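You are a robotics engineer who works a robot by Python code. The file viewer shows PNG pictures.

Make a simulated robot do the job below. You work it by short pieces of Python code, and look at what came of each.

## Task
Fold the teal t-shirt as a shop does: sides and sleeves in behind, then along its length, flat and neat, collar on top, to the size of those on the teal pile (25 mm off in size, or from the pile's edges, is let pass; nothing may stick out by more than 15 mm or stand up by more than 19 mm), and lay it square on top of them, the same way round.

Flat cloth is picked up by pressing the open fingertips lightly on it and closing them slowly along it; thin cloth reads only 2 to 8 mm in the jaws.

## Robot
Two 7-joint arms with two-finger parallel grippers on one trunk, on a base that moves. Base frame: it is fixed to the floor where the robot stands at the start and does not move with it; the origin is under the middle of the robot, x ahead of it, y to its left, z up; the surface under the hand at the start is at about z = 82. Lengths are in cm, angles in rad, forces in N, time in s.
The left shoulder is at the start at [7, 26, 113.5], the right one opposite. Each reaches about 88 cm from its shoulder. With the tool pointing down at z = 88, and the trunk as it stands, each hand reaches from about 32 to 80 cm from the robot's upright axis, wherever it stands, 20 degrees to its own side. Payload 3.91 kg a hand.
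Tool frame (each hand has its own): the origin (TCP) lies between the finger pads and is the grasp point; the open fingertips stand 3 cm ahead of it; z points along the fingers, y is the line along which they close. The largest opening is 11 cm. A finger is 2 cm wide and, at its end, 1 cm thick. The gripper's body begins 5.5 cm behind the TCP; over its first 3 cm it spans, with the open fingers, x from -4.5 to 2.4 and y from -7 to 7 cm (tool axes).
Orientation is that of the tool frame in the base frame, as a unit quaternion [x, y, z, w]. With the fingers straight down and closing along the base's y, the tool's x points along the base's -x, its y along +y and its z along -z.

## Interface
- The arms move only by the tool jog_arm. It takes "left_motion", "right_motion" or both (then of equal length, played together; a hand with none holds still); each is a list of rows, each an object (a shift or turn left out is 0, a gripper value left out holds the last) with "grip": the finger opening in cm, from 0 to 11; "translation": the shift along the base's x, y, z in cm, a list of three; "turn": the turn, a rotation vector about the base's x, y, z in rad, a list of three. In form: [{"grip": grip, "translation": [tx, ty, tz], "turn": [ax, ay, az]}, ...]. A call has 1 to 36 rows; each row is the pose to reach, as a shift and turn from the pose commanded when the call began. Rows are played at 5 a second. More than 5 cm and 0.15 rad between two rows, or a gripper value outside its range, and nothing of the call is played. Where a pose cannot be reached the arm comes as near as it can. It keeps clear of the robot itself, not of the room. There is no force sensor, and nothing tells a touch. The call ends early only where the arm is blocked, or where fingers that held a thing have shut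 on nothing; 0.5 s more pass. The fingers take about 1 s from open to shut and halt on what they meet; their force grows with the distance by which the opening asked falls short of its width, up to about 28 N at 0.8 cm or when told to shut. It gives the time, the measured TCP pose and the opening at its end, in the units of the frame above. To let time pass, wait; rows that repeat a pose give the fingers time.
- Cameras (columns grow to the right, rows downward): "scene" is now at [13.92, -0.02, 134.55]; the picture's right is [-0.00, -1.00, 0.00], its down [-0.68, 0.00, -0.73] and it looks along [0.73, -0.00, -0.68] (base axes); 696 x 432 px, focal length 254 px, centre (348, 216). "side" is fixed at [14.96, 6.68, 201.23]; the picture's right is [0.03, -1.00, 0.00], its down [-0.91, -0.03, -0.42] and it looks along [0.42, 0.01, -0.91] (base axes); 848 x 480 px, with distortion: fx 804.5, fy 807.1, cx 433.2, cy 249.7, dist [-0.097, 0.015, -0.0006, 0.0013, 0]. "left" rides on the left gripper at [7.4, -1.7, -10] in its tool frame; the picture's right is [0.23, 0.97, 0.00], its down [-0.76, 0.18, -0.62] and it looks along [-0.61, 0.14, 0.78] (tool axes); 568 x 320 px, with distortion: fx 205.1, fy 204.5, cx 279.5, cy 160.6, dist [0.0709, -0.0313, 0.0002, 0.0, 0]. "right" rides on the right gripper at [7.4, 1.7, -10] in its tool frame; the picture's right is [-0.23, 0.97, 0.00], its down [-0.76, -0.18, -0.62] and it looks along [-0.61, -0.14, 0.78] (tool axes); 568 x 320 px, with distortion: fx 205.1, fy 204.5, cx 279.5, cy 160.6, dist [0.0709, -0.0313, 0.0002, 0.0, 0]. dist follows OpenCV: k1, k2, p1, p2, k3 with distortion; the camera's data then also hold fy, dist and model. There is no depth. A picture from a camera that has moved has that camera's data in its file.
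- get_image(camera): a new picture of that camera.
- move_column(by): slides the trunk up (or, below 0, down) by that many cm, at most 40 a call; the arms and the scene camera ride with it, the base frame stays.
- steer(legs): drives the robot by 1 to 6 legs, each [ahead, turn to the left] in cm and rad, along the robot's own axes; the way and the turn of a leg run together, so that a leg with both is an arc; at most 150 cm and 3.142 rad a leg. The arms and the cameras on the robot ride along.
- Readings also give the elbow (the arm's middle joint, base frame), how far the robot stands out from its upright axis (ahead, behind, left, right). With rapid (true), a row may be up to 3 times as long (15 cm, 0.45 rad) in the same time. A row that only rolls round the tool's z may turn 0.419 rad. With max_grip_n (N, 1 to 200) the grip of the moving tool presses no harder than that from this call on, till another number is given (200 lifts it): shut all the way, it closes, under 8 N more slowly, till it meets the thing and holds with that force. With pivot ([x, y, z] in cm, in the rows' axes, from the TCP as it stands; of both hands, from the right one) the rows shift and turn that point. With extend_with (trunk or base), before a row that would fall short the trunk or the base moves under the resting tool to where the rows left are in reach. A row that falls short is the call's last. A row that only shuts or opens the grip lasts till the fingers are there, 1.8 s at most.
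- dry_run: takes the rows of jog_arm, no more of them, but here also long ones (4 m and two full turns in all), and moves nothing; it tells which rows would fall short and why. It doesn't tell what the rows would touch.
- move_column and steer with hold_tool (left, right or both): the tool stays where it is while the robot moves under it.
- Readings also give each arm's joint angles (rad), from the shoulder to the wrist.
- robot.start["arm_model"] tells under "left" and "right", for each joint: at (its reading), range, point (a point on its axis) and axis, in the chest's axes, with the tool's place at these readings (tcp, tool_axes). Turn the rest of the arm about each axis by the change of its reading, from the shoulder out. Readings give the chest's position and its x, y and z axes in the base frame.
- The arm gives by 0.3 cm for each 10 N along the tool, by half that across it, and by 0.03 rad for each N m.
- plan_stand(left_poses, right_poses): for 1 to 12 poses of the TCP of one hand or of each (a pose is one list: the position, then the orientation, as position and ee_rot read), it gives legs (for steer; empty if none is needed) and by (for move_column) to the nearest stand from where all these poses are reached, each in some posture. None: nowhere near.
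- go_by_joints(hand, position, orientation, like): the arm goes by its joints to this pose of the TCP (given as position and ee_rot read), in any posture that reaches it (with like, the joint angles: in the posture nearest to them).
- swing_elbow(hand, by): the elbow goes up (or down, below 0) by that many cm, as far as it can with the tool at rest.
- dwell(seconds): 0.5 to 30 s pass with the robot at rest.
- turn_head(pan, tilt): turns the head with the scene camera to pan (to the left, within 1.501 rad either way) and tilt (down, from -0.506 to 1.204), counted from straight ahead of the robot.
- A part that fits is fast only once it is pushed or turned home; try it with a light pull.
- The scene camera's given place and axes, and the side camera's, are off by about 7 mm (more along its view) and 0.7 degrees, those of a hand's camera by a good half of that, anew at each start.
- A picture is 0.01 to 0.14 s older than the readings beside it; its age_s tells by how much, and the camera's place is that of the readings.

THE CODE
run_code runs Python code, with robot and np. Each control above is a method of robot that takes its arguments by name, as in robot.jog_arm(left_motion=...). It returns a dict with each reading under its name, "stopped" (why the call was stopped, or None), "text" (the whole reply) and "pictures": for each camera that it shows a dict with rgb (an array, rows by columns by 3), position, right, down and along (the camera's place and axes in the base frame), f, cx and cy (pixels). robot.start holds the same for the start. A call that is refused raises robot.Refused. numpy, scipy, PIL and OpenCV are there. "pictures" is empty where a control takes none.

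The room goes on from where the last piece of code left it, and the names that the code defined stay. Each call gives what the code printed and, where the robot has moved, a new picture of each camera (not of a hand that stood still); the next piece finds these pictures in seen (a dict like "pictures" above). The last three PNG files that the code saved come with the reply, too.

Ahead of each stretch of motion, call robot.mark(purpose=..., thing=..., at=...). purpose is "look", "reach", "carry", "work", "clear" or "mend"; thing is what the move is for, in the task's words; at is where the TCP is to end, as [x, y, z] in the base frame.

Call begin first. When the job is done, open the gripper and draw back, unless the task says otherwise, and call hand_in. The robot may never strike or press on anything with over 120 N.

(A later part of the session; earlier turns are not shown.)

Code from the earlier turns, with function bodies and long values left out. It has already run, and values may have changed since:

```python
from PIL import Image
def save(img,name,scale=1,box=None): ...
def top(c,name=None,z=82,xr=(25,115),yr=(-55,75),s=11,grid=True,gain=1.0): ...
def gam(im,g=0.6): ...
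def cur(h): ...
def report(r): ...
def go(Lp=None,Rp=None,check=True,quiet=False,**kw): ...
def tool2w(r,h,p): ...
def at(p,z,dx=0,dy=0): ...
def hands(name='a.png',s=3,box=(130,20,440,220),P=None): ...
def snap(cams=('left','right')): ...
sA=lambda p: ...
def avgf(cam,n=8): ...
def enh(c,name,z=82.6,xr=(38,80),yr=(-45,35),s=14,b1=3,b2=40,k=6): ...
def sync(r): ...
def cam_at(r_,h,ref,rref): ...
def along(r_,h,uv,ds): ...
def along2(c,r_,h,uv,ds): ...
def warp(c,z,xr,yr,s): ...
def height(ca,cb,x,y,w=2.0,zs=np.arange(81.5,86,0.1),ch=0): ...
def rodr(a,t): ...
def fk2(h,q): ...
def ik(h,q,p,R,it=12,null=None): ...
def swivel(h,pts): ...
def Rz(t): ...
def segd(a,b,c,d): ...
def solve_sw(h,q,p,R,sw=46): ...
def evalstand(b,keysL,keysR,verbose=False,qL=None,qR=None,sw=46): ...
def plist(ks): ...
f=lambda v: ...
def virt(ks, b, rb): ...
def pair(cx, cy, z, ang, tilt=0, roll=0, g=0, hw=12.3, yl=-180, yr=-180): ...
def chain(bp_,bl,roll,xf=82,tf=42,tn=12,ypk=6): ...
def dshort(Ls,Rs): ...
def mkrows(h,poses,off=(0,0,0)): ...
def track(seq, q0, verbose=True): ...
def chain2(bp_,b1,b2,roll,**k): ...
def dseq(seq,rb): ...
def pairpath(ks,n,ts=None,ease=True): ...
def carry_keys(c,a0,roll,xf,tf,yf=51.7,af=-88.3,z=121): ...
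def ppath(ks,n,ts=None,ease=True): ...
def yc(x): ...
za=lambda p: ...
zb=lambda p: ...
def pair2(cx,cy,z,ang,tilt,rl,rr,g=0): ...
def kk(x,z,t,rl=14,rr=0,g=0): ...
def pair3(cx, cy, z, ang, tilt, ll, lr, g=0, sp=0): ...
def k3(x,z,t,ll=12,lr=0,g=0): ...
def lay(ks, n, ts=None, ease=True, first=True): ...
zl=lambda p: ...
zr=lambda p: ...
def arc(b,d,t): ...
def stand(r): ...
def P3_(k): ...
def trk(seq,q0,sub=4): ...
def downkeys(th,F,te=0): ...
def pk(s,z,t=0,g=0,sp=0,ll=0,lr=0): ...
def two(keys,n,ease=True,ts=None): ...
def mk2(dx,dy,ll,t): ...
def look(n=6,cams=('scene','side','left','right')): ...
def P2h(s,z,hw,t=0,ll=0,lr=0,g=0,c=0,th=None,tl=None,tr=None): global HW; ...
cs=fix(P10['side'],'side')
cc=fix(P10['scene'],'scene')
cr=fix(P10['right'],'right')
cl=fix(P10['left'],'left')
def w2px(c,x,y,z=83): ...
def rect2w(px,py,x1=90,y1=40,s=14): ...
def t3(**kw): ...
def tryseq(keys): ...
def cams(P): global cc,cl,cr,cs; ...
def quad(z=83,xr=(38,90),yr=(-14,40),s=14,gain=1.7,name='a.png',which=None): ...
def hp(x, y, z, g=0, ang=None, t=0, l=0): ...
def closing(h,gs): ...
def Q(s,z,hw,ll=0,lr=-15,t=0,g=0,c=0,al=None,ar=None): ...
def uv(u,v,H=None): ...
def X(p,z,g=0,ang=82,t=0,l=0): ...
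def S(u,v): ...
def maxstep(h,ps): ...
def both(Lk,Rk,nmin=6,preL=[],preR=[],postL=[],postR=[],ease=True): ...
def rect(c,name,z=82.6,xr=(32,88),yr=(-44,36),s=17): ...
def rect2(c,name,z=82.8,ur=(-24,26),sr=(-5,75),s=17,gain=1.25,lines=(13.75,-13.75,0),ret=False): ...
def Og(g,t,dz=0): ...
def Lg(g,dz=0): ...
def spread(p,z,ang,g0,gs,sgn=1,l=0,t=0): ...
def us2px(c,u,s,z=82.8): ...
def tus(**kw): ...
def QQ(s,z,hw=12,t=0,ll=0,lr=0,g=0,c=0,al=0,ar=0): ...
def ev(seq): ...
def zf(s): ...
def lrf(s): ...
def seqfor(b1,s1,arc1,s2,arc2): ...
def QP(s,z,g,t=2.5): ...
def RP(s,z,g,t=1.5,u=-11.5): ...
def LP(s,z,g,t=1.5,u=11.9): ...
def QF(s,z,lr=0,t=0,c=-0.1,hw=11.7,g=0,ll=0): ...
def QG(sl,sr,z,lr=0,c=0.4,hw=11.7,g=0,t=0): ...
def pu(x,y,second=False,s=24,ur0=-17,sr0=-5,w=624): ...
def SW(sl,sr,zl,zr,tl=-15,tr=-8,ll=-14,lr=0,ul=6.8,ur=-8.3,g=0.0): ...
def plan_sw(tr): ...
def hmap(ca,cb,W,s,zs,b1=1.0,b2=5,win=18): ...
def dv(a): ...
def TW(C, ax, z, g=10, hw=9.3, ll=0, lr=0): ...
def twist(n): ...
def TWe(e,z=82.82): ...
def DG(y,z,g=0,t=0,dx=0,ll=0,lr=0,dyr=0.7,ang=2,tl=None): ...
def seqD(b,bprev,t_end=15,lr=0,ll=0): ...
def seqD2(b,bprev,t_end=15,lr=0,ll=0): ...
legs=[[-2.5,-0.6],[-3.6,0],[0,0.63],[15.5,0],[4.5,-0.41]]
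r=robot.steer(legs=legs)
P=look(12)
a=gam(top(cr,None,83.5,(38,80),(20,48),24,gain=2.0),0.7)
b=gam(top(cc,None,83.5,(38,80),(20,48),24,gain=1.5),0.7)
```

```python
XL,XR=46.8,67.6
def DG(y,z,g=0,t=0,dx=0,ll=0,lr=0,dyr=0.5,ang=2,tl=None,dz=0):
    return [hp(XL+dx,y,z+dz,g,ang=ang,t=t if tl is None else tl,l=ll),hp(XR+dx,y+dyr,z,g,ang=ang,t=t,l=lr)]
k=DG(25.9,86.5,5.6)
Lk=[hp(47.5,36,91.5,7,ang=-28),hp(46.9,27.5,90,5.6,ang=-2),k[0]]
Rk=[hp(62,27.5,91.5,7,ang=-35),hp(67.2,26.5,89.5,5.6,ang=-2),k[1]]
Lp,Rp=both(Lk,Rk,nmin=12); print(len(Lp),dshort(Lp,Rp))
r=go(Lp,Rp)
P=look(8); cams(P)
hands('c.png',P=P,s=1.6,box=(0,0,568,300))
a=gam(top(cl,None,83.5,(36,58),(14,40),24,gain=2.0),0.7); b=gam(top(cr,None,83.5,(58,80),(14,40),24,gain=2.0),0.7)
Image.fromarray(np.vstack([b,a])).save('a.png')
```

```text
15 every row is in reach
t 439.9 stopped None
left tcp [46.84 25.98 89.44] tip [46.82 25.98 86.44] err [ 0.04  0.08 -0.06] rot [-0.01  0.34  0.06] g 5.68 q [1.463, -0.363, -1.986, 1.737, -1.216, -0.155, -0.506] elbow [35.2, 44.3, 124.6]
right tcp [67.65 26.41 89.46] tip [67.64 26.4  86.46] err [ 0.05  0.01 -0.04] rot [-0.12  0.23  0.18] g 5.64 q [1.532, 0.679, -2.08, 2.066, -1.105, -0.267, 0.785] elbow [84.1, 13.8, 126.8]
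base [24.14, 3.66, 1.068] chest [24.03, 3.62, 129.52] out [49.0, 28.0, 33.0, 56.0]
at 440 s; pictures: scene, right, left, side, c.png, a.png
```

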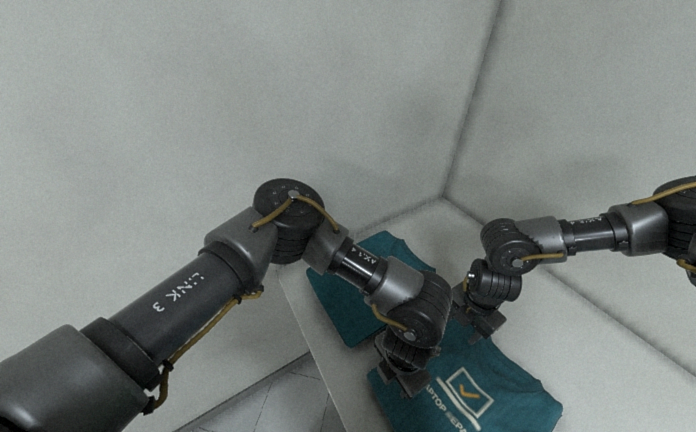

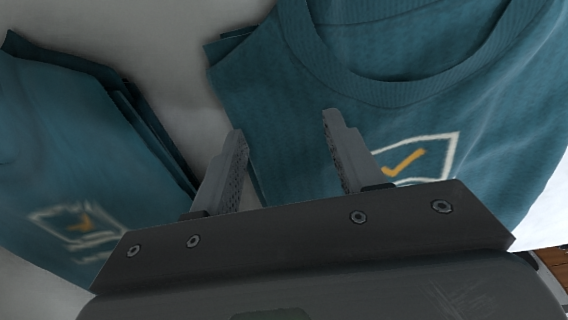

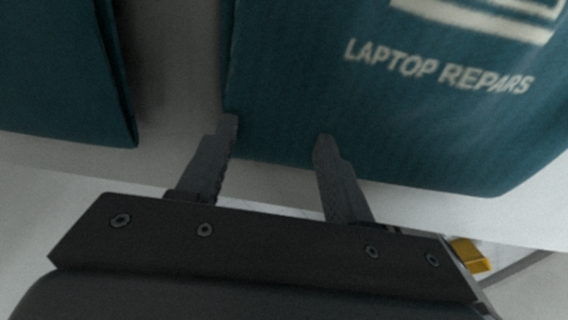

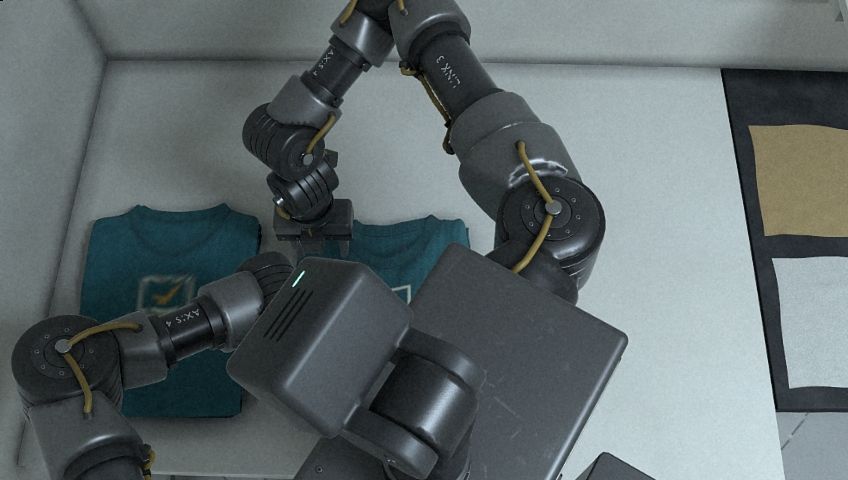

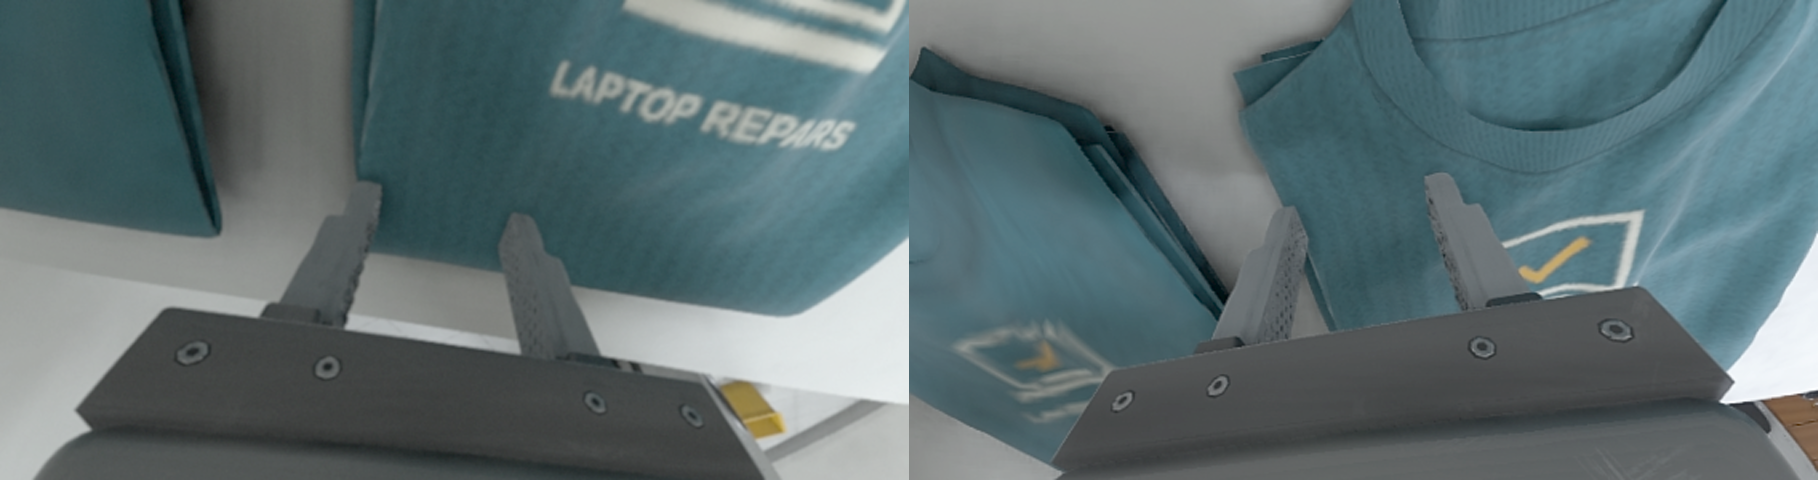

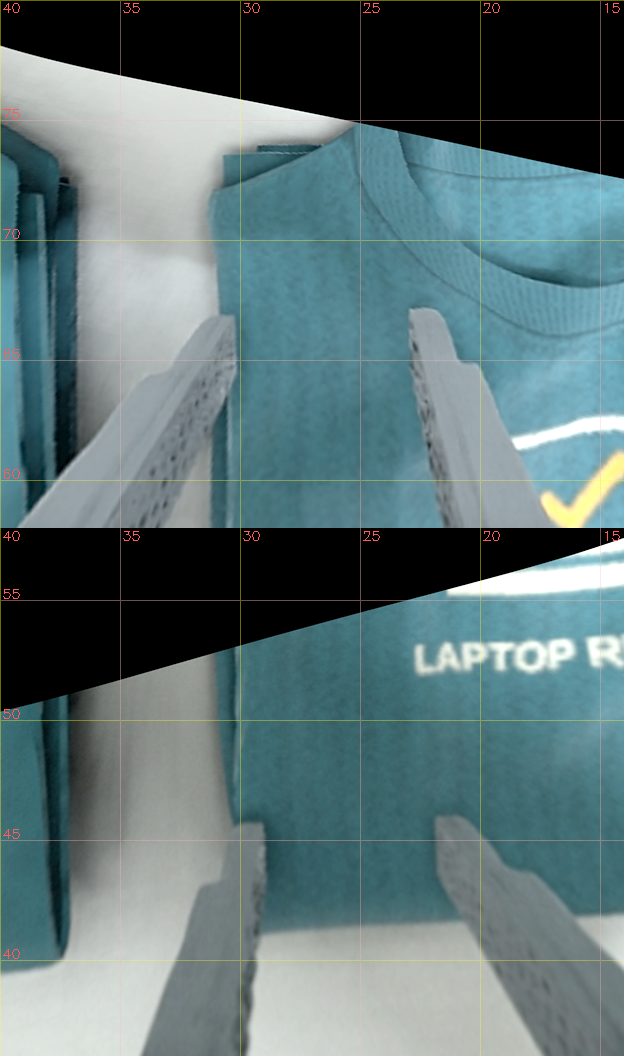

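```python
ks=[DG(25.85,z,5.6,dyr=0.65) for z in (85.0,83.7,83.0,82.7,82.7)]
ks+=[DG(25.85,82.7,g,dyr=0.65) for g in (5.1,4.6,4.1,3.6,3.1,2.6,2.1,0,0,0)]
ks+=[DG(26.0,83.4,0,dyr=0.65),DG(26.5,85,0,dyr=0.65),DG(27.2,86.5,0,dyr=0.65),DG(27.6,87.3,0,dyr=0.65)]
r=go([k[0] for k in ks],[k[1] for k in ks])
P=look(8); cams(P)
hands('c.png',P=P,s=2.2,box=(100,0,480,260))
save(gam(np.clip(P['scene']['rgb']*1.5,0,255)),'a.png',4,(300,215,600,432))
```

```text
t 450.7 stopped None
left tcp [46.75 27.73 90.28] tip [46.76 27.72 87.28] err [-0.05  0.13 -0.02] rot [-0.11 -0.12 -0.17] g 0.61 q [1.491, -0.319, -1.965, 1.761, -1.218, -0.143, -0.534] elbow [34.3, 45.7, 125.3]
right tcp [67.65 28.24 90.33] tip [67.64 28.23 87.33] err [ 0.05 -0.01  0.03] rot [-0.12  0.23 -0.05] g 0.78 q [1.562, 0.649, -2.068, 2.033, -1.115, -0.22, 0.792] elbow [83.7, 14.8, 127.5]
base [24.14, 3.66, 1.068] chest [24.02, 3.61, 129.27] out [50.0, 28.0, 33.0, 54.0]
at 453 s; pictures: scene, right, left, side, c.png, a.png
```

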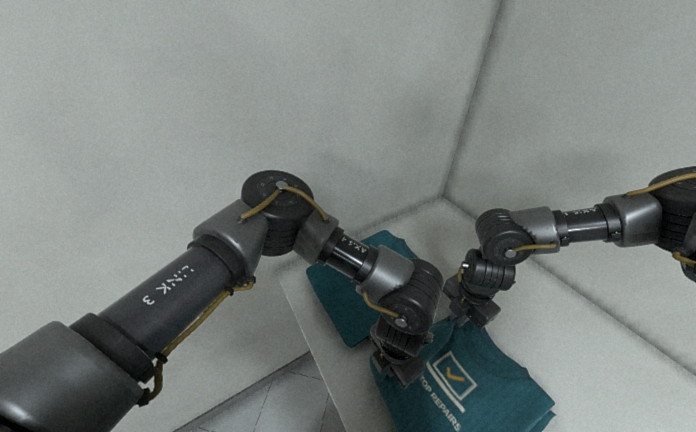

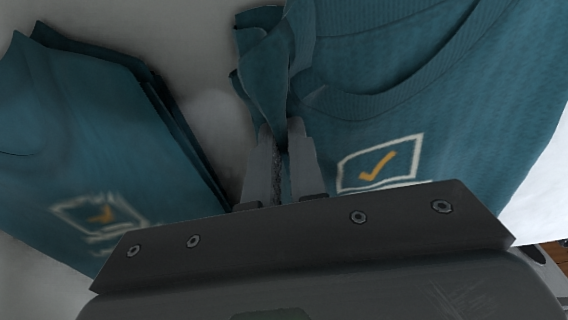

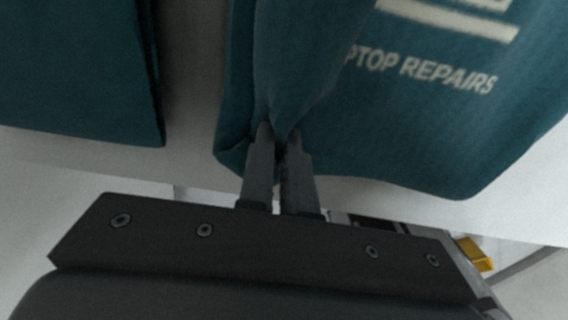

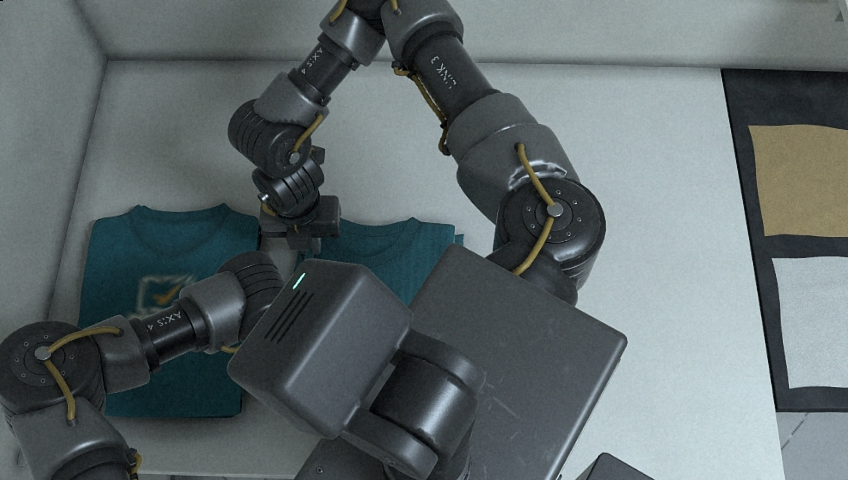

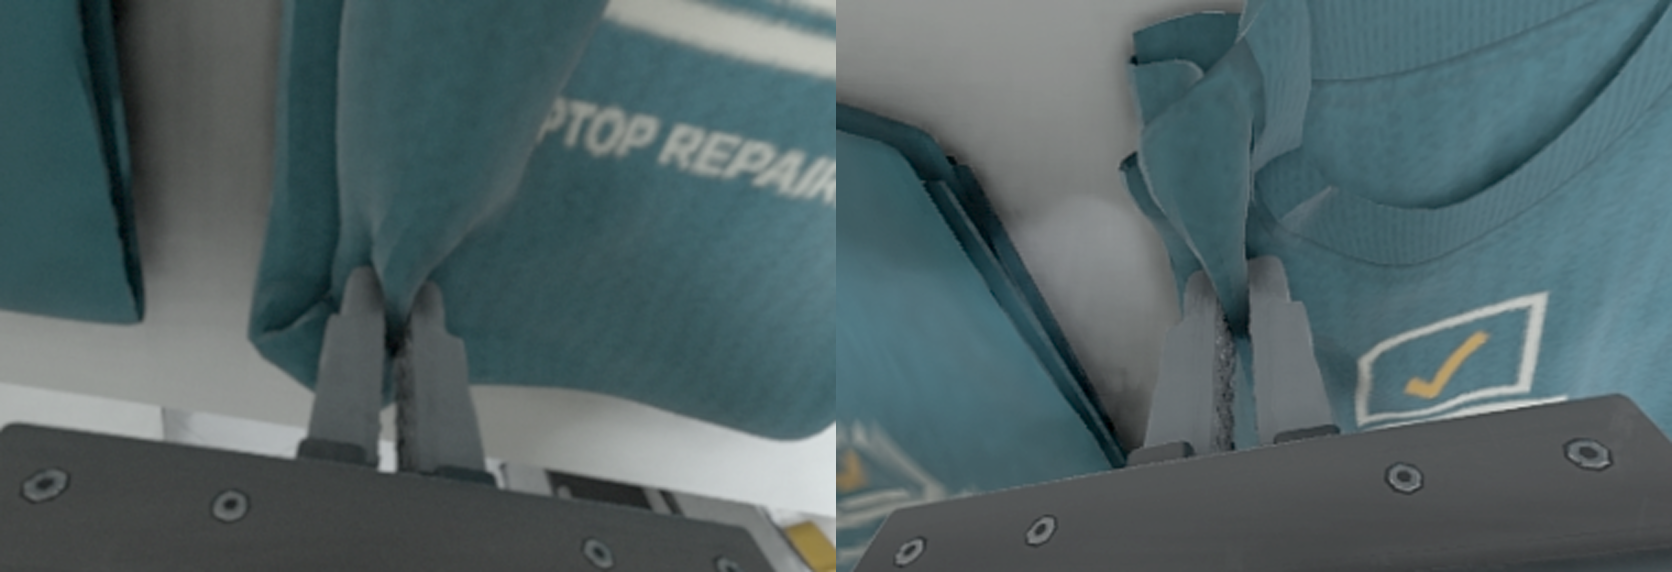

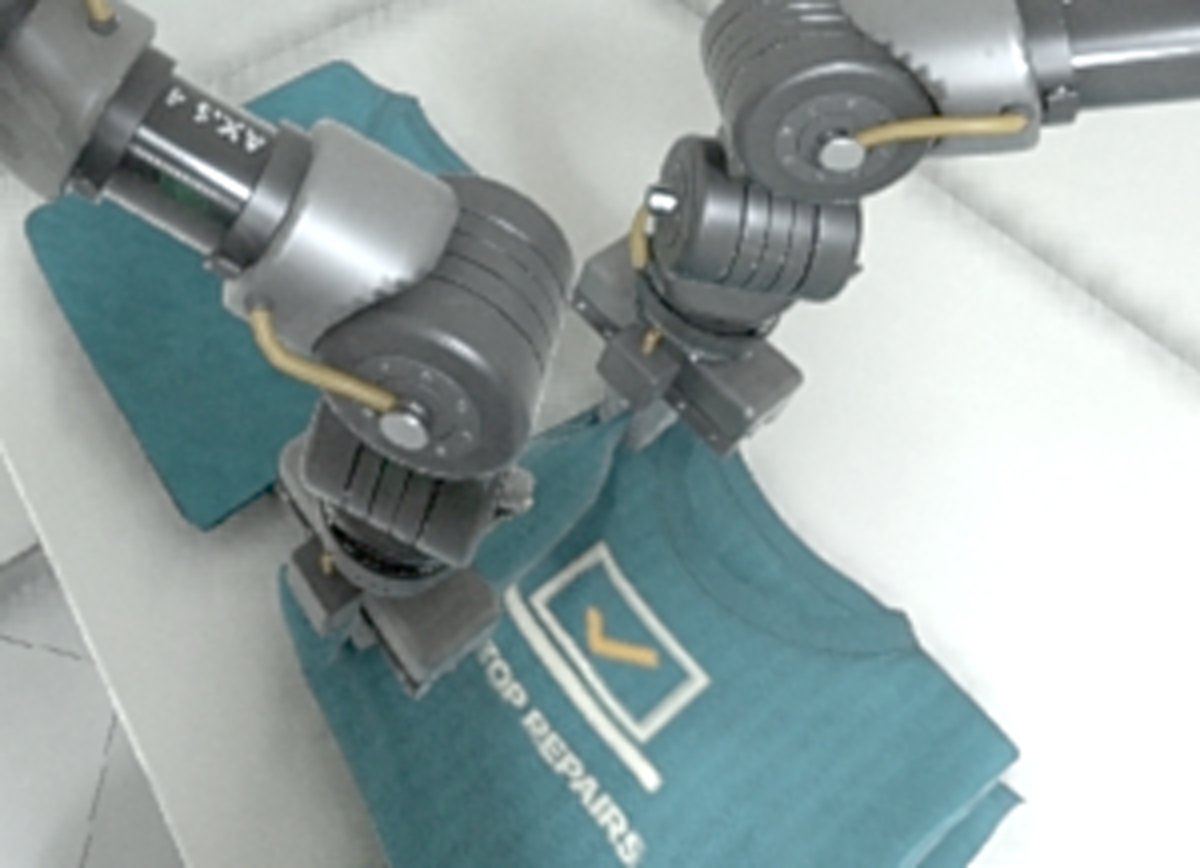

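```python
P=look(12); cams(P)
a=gam(top(cs,None,83,(38,80),(-3,40),20,gain=1.5),0.7); b=gam(top(cc,None,83,(38,80),(-3,40),20,gain=1.5),0.7)
Image.fromarray(np.hstack([a,b])).save('a.png')
a=gam(top(cl,None,82.6,(38,80),(-3,40),20,gain=2.0),0.7); b=gam(top(cr,None,82.6,(38,80),(-3,40),20,gain=1.7),0.7)
Image.fromarray(np.hstack([a,b])).save('b.png')
save(gam(np.clip(P['right']['rgb']*1.5,0,255)),'c.png',7,(200,0,380,180))
```

```text
at 453 s; pictures: a.png, b.png, c.png
```

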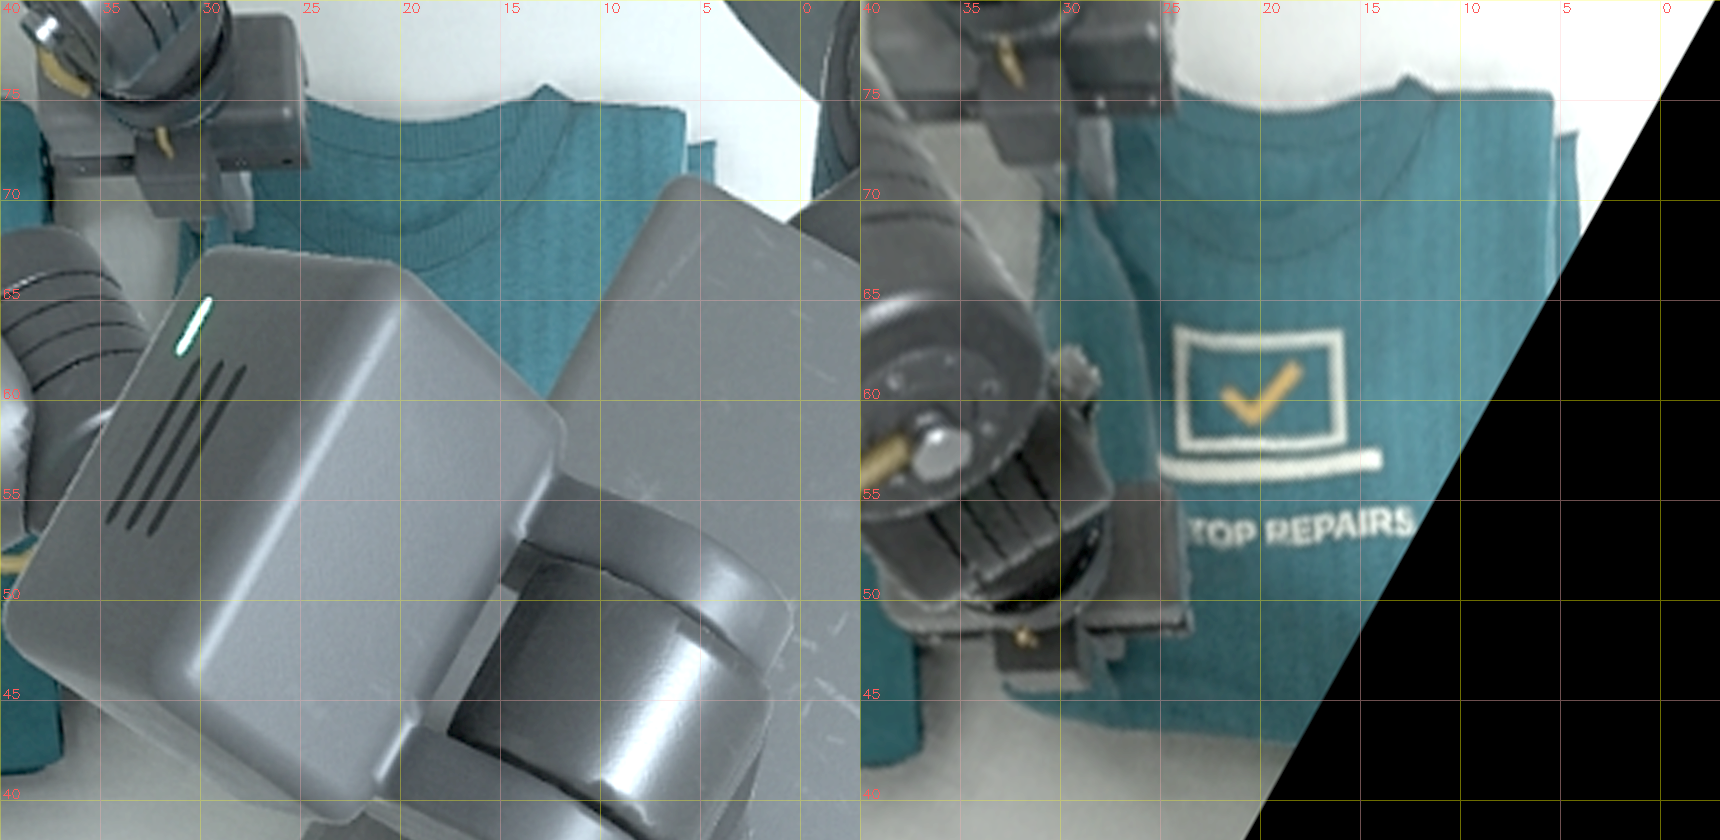

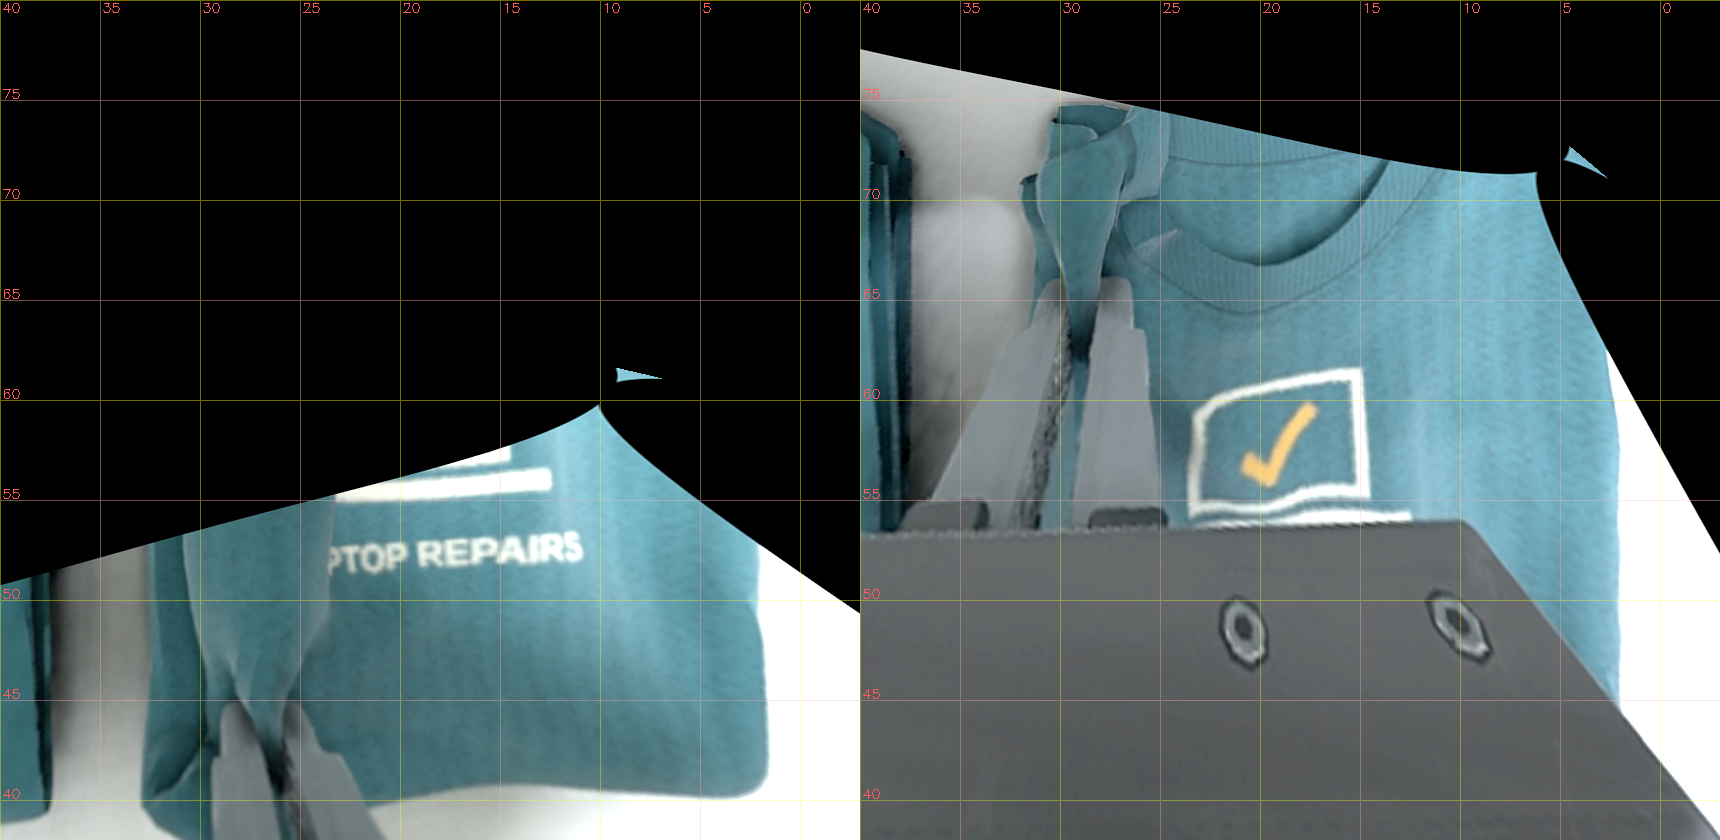

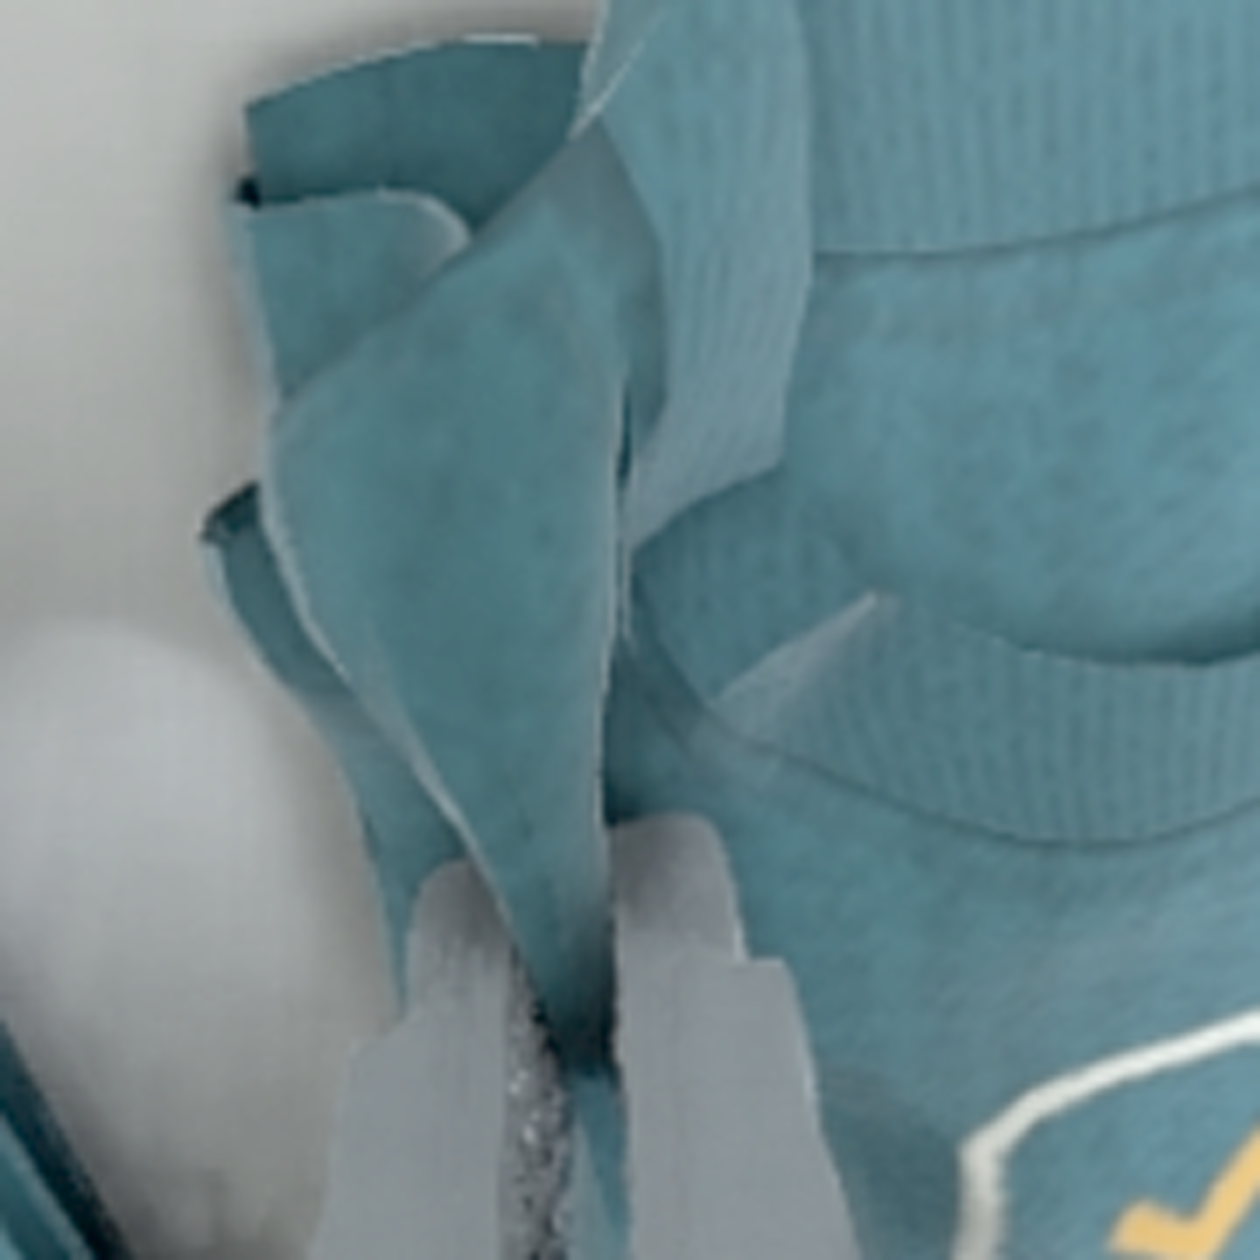

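```python
robot.mark(purpose="mend",thing="teal t-shirt: lay the upper half back on the hem half",at=[46.8,25.9,85.8])
D_=lambda y,z,g: DG(y,z,g,dyr=0.65)
ks=[D_(27.1,86.3,0),D_(26.4,84.8,0),D_(26.0,83.5,0),D_(25.9,82.9,0),D_(25.9,82.8,0)]
ks+=[D_(25.9,82.8,g) for g in (1.5,2.3,3.1,3.9,4.7,5.3,5.7)]
ks+=[D_(25.9,83.7,5.7),D_(26.3,85.8,5.8),D_(27.2,88,6)]
r=go([k[0] for k in ks],[k[1] for k in ks])
P=look(8); cams(P)
a=gam(top(cs,None,83,(38,80),(-3,40),20,gain=1.5),0.7); b=gam(top(cc,None,83,(38,80),(-3,40),20,gain=1.5),0.7)
Image.fromarray(np.hstack([a,b])).save('a.png')
a=gam(top(cl,None,83.3,(38,80),(-3,40),20,gain=2.0),0.7); b=gam(top(cr,None,83.3,(38,80),(-3,40),20,gain=1.7),0.7)
Image.fromarray(np.hstack([a,b])).save('b.png')
```

```text
t 456.8 stopped None
left tcp [46.77 27.3  90.93] tip [46.76 27.28 87.93] err [-0.03  0.1  -0.07] rot [-0.35  0.11 -0.05] g 5.95 q [1.496, -0.323, -1.946, 1.77, -1.236, -0.133, -0.52] elbow [34.4, 45.6, 125.5]
right tcp [67.65 27.83 91.  ] tip [67.66 27.82 88.  ] err [ 0.05 -0.02  0.  ] rot [-0.23 -0.12 -0.05] g 6.02 q [1.581, 0.654, -2.072, 2.059, -1.126, -0.216, 0.813] elbow [83.8, 14.7, 128.1]
base [24.14, 3.66, 1.068] chest [24.04, 3.6, 129.26] out [50.0, 28.0, 33.0, 55.0]
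at 457 s; pictures: scene, right, left, side, a.png, b.png
```

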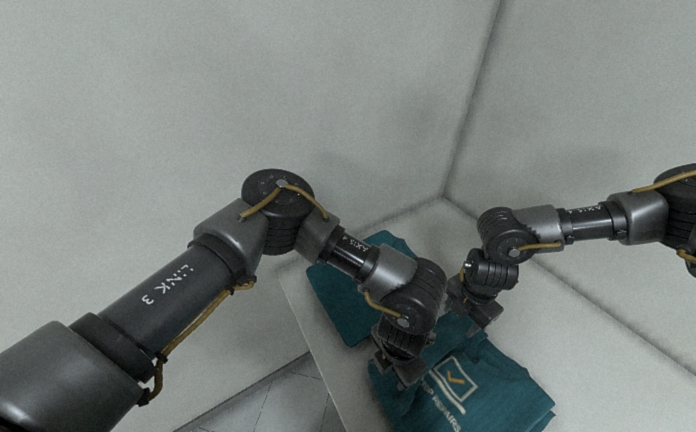

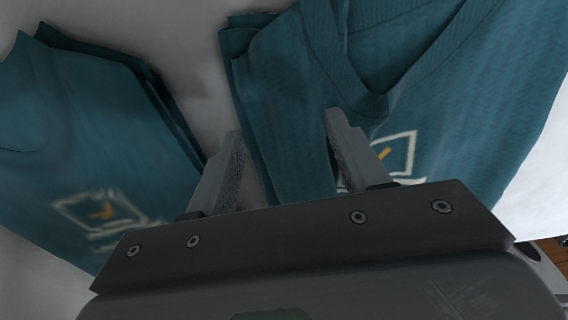

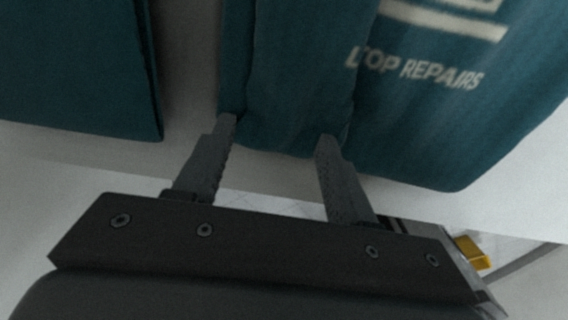

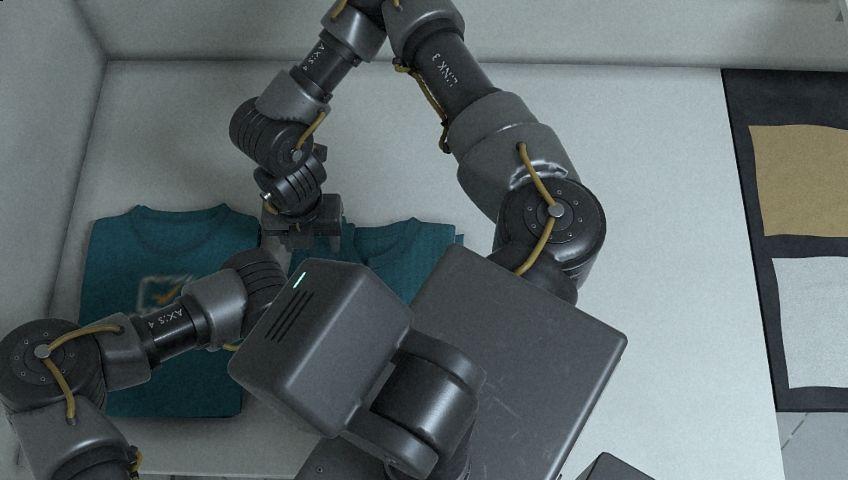

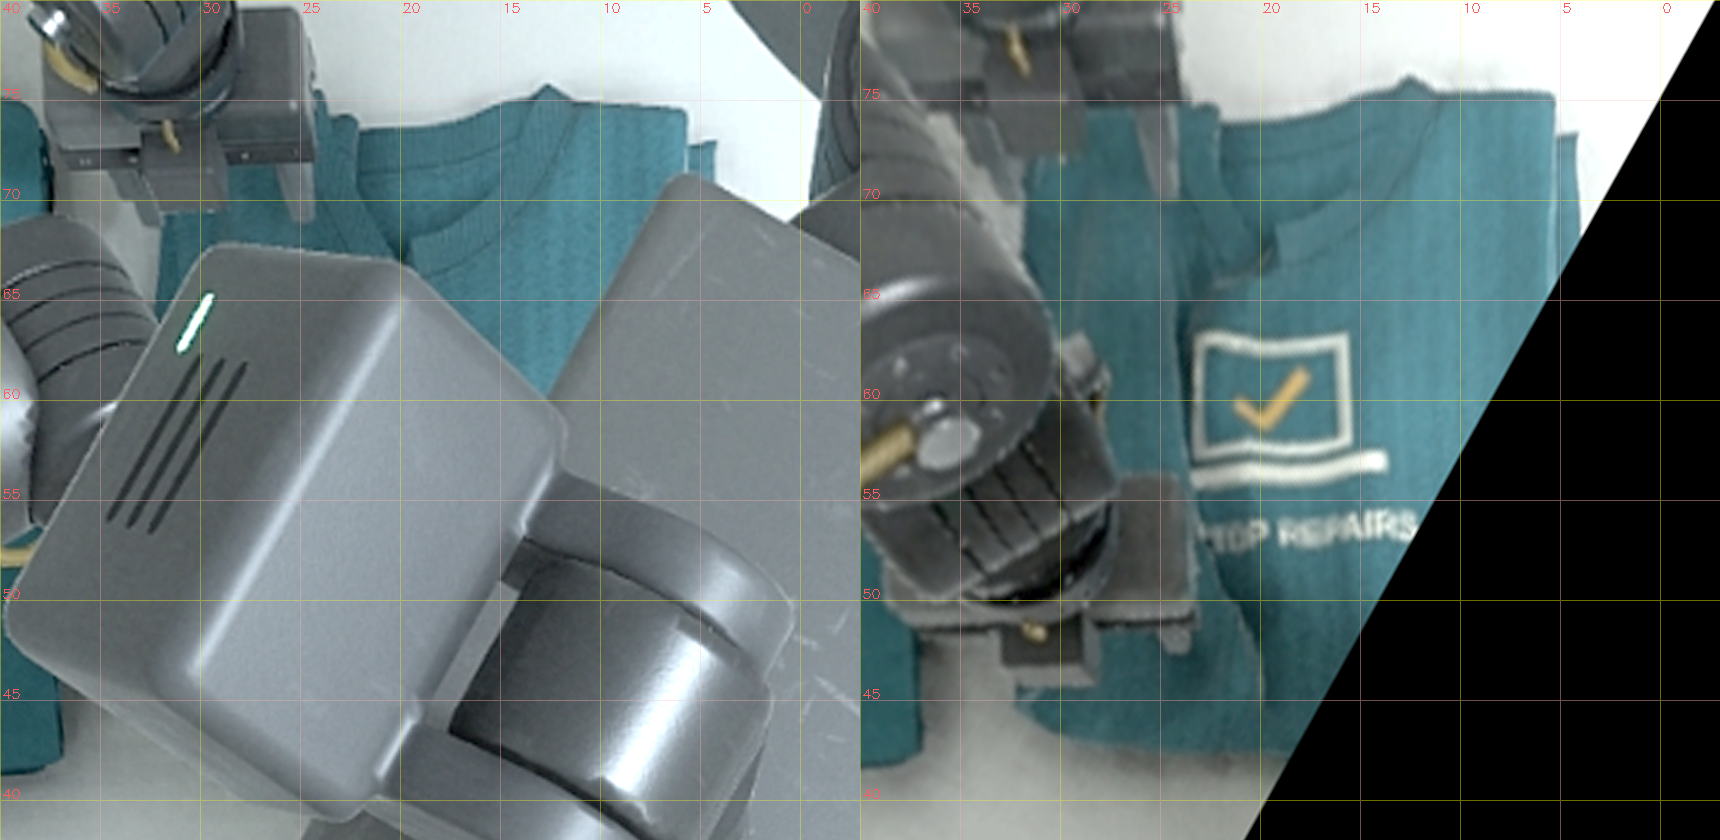

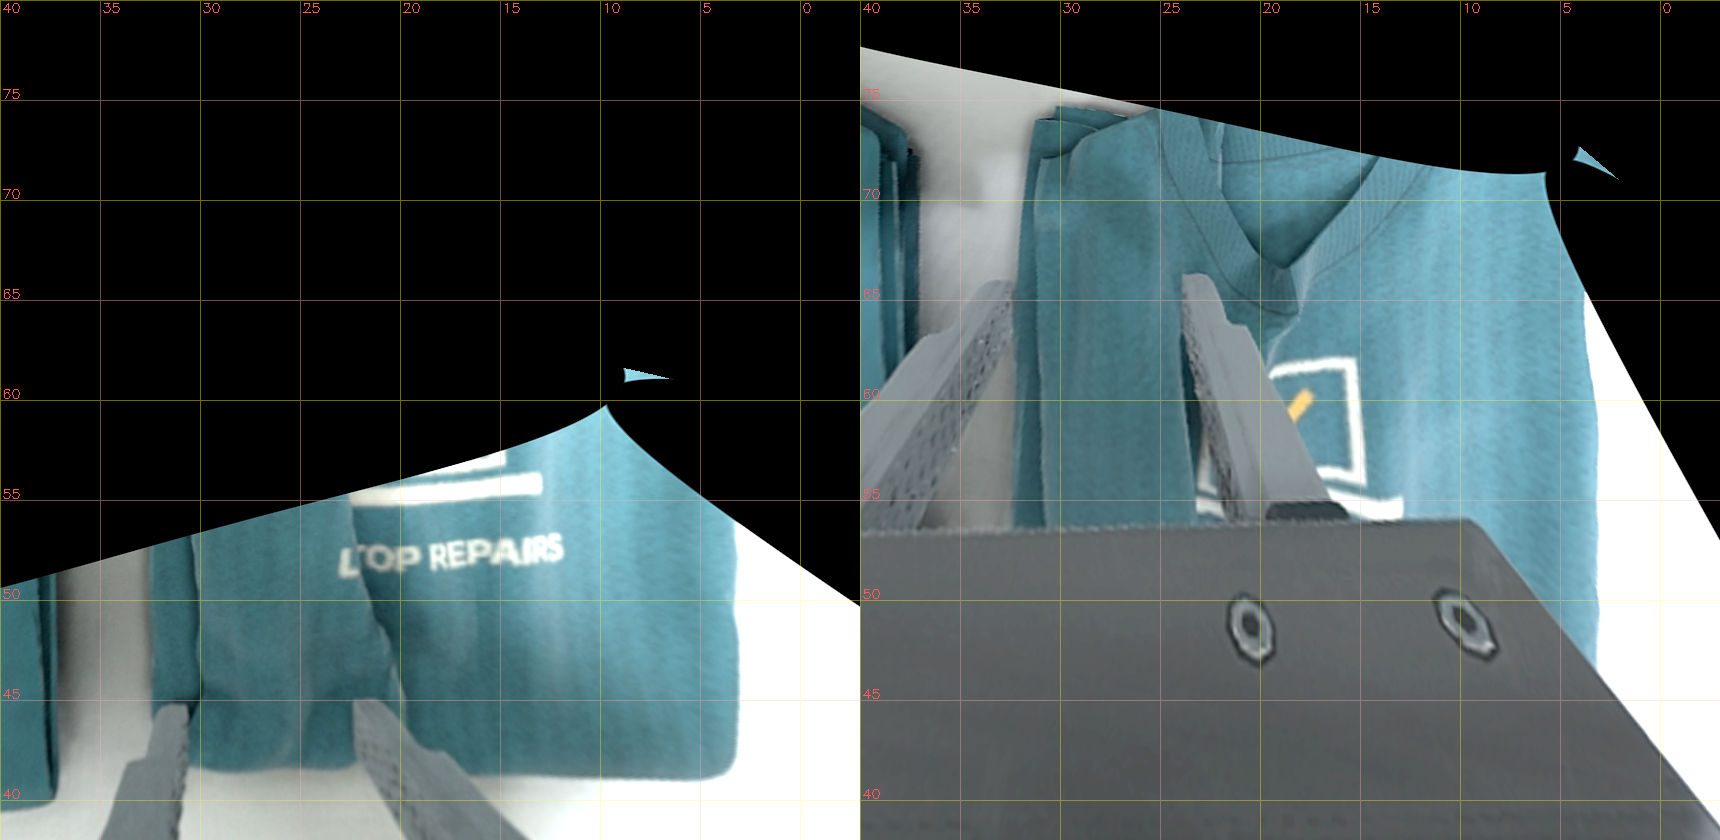

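```python
def SP(yl,yr,z,g=11,al=-88,ar=-88,xl=57,xr=58.5,ll=0,lr=0,zr=None):
    return [hp(xl,yl,z,g,ang=al,l=ll),hp(xr,yr,z if zr is None else zr,g,ang=ar,l=lr)]
for ar in (-88,):
  for yr in (11,9.5):
    Lk=[hp(51,28,90.5,9,ang=-43),SP(27.2,yr,87)[0],SP(27.2,yr,84.5)[0]]
    Rk=[hp(64,18,90.5,9,ang=-43),SP(27.2,yr,87)[1],SP(27.2,yr,84.5)[1]]
    Lp,Rp=both(Lk,Rk,nmin=12)
    ks=[SP(27.2,yr,82.9),SP(28.8,yr-1.8,82.9)]
    Lp+=[k[0] for k in ks]; Rp+=[k[1] for k in ks]
    print(len(Lp),dshort(Lp,Rp))
    E,w,out=trk([(l,r_,(*stand(r)[:3],16)) for l,r_ in zip(Lp,Rp)],r,2); print(E.round(1),w)
```

```text
19 left: row 11, 12, 13, 14, 15, 16, 17, 18, 19 (row 11: joint 2, 5 at its end; short by 0.8 cm and 0.07  | right: row 10, 11, 12, 13, 14, 15, 16, 17 (row 10: joint 3, 4 at its end; short by 1.1 cm and 0.07 
[0.  0.  0.  0.  0.  0.  0.  0.  0.4 1.7 2.8 3.5 3.8 3.7 3.3 2.6 2.6 2.5
 2. ] 53.39325162487823
19 left: row 11, 12, 13, 14, 15, 16, 17, 18, 19 (row 11: joint 2, 5 at its end; short by 0.8 cm and 0.07  | right: row 10, 11, 12, 13, 14, 15, 16, 17, 18, 19 (row 10: joint 3, 4 at its end; short by 1.8 cm and 0.105 
[0.  0.  0.  0.  0.  0.  0.  0.  0.4 1.8 3.  3.8 4.2 4.1 3.7 2.8 2.6 2.5
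 2. ] 53.39325162487823
at 457 s; pictures: scene, side
```

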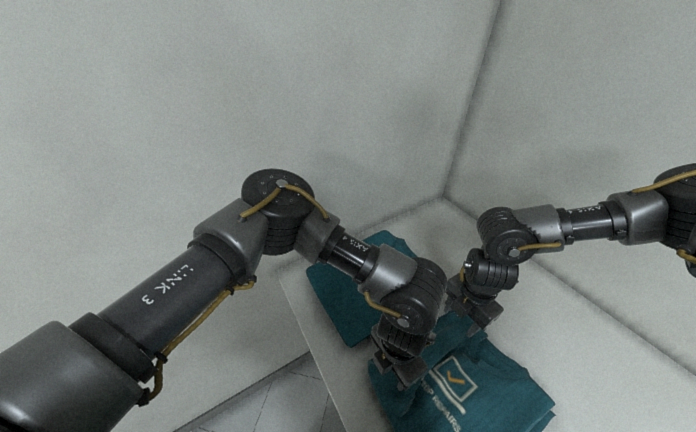

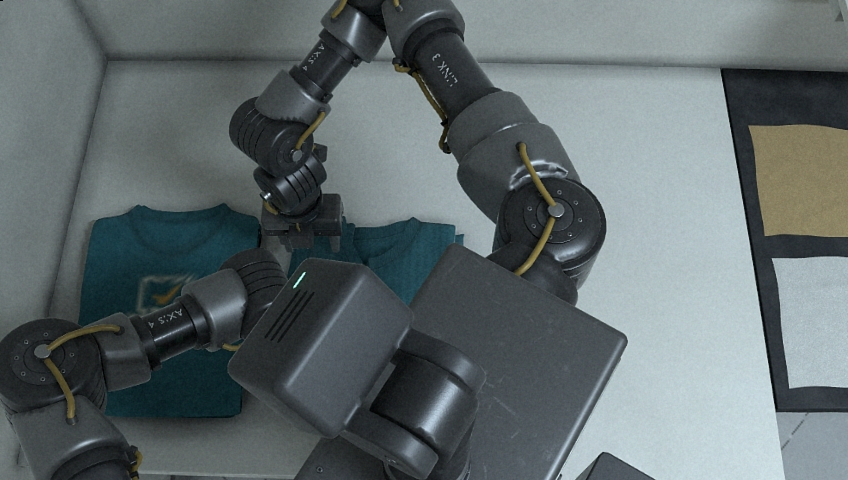

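```python
def plan_sp(ll,lr,yl=27.6,yr=11.3,xl=56.5,xr=59):
    kw=dict(ll=ll,lr=lr,xl=xl,xr=xr)
    zl=0.85*np.sin(np.radians(abs(ll))); zr=0.85*np.sin(np.radians(abs(lr)))
    K=lambda dl,dr,z: SP(yl+dl,yr+dr,z+zl,zr=z+zr,**kw)
    Lk=[hp(50.5,28.5,90,9,ang=-43,l=ll/2),K(0,0,87)[0],K(0,0,84.6)[0]]
    Rk=[hp(64.5,18,90,9,ang=-43,l=lr/2),K(0,0,87)[1],K(0,0,84.6)[1]]
    Lp,Rp=both(Lk,Rk,nmin=12)
    ks=[K(0,0,83.5),K(0,0,82.95),K(0,0,82.9),K(0.3,-0.3,82.9),K(0.8,-0.85,82.9),K(1.3,-1.4,82.9),K(1.6,-1.75,82.9),K(1.6,-1.75,82.9),K(1.6,-1.75,83.8),K(1.6,-1.2,86),K(1.6,0,88.5)]
    return Lp+[k[0] for k in ks],Rp+[k[1] for k in ks]
for ll,lr in ((-10,-10),(-15,-15),(-15,-20),(-20,-20)):
    Lp,Rp=plan_sp(ll,lr); print(ll,lr,len(Lp),dshort(Lp,Rp))
```

```text
-10 -10 29 right: row 12, 13, 14, 15, 29 (row 12: joint 3, 4 at its end; short by 0.5 cm and 0.035 
-15 -15 29 every row is in reach
-15 -20 29 every row is in reach
-20 -20 29 every row is in reach
at 457 s; pictures: scene, side
```

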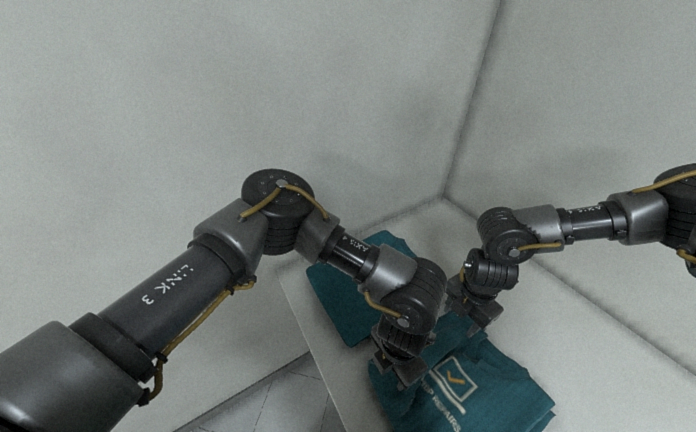

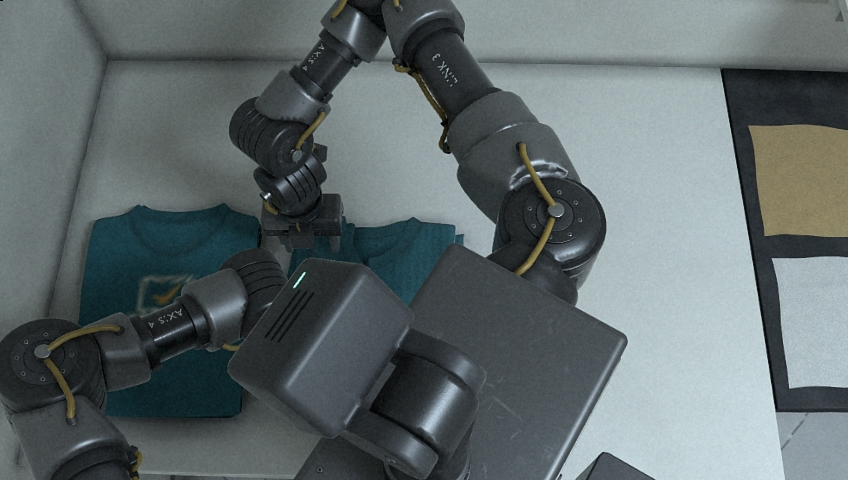

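```python
robot.mark(purpose="mend",thing="teal t-shirt: pull the pleat out of the top sheet",at=[56.5,29.4,86.0])
Lp,Rp=plan_sp(-15,-15,yl=27.0,yr=11.0)
Lp=Lp[:-3]; Rp=Rp[:-3]
r=go(Lp,Rp)
P=look(8); cams(P)
a=gam(top(cs,None,83,(38,80),(-3,40),20,gain=1.5),0.7); b=gam(top(cc,None,83,(38,80),(-3,40),20,gain=1.5),0.7)
Image.fromarray(np.hstack([a,b])).save('a.png')
a=gam(top(cl,None,83.3,(38,80),(-3,40),20,gain=2.0),0.7); b=gam(top(cr,None,83.3,(38,80),(-3,40),20,gain=1.7),0.7)
Image.fromarray(np.hstack([a,b])).save('b.png')
```

```text
t 462.3 stopped None
left tcp [56.45 29.32 86.15] tip [56.47 28.53 83.26] err [-0.02 -0.06  0.13] rot [-0.28  0.09 -0.05] g 10.98 q [1.389, -0.394, -2.037, 1.164, -0.998, 0.222, -2.557] elbow [35.6, 43.0, 121.8]
right tcp [58.98 10.06 86.04] tip [59.01  9.3  83.14] err [0.01 0.03 0.02] rot [0.3  0.05 0.2 ] g 10.98 q [1.377, 0.508, -2.29, 2.4, -1.176, -0.454, 2.854] elbow [80.5, 18.2, 120.7]
base [24.14, 3.66, 1.068] chest [23.97, 3.58, 129.26] out [48.0, 28.0, 33.0, 50.0]
at 462 s; pictures: scene, right, left, side, a.png, b.png
```

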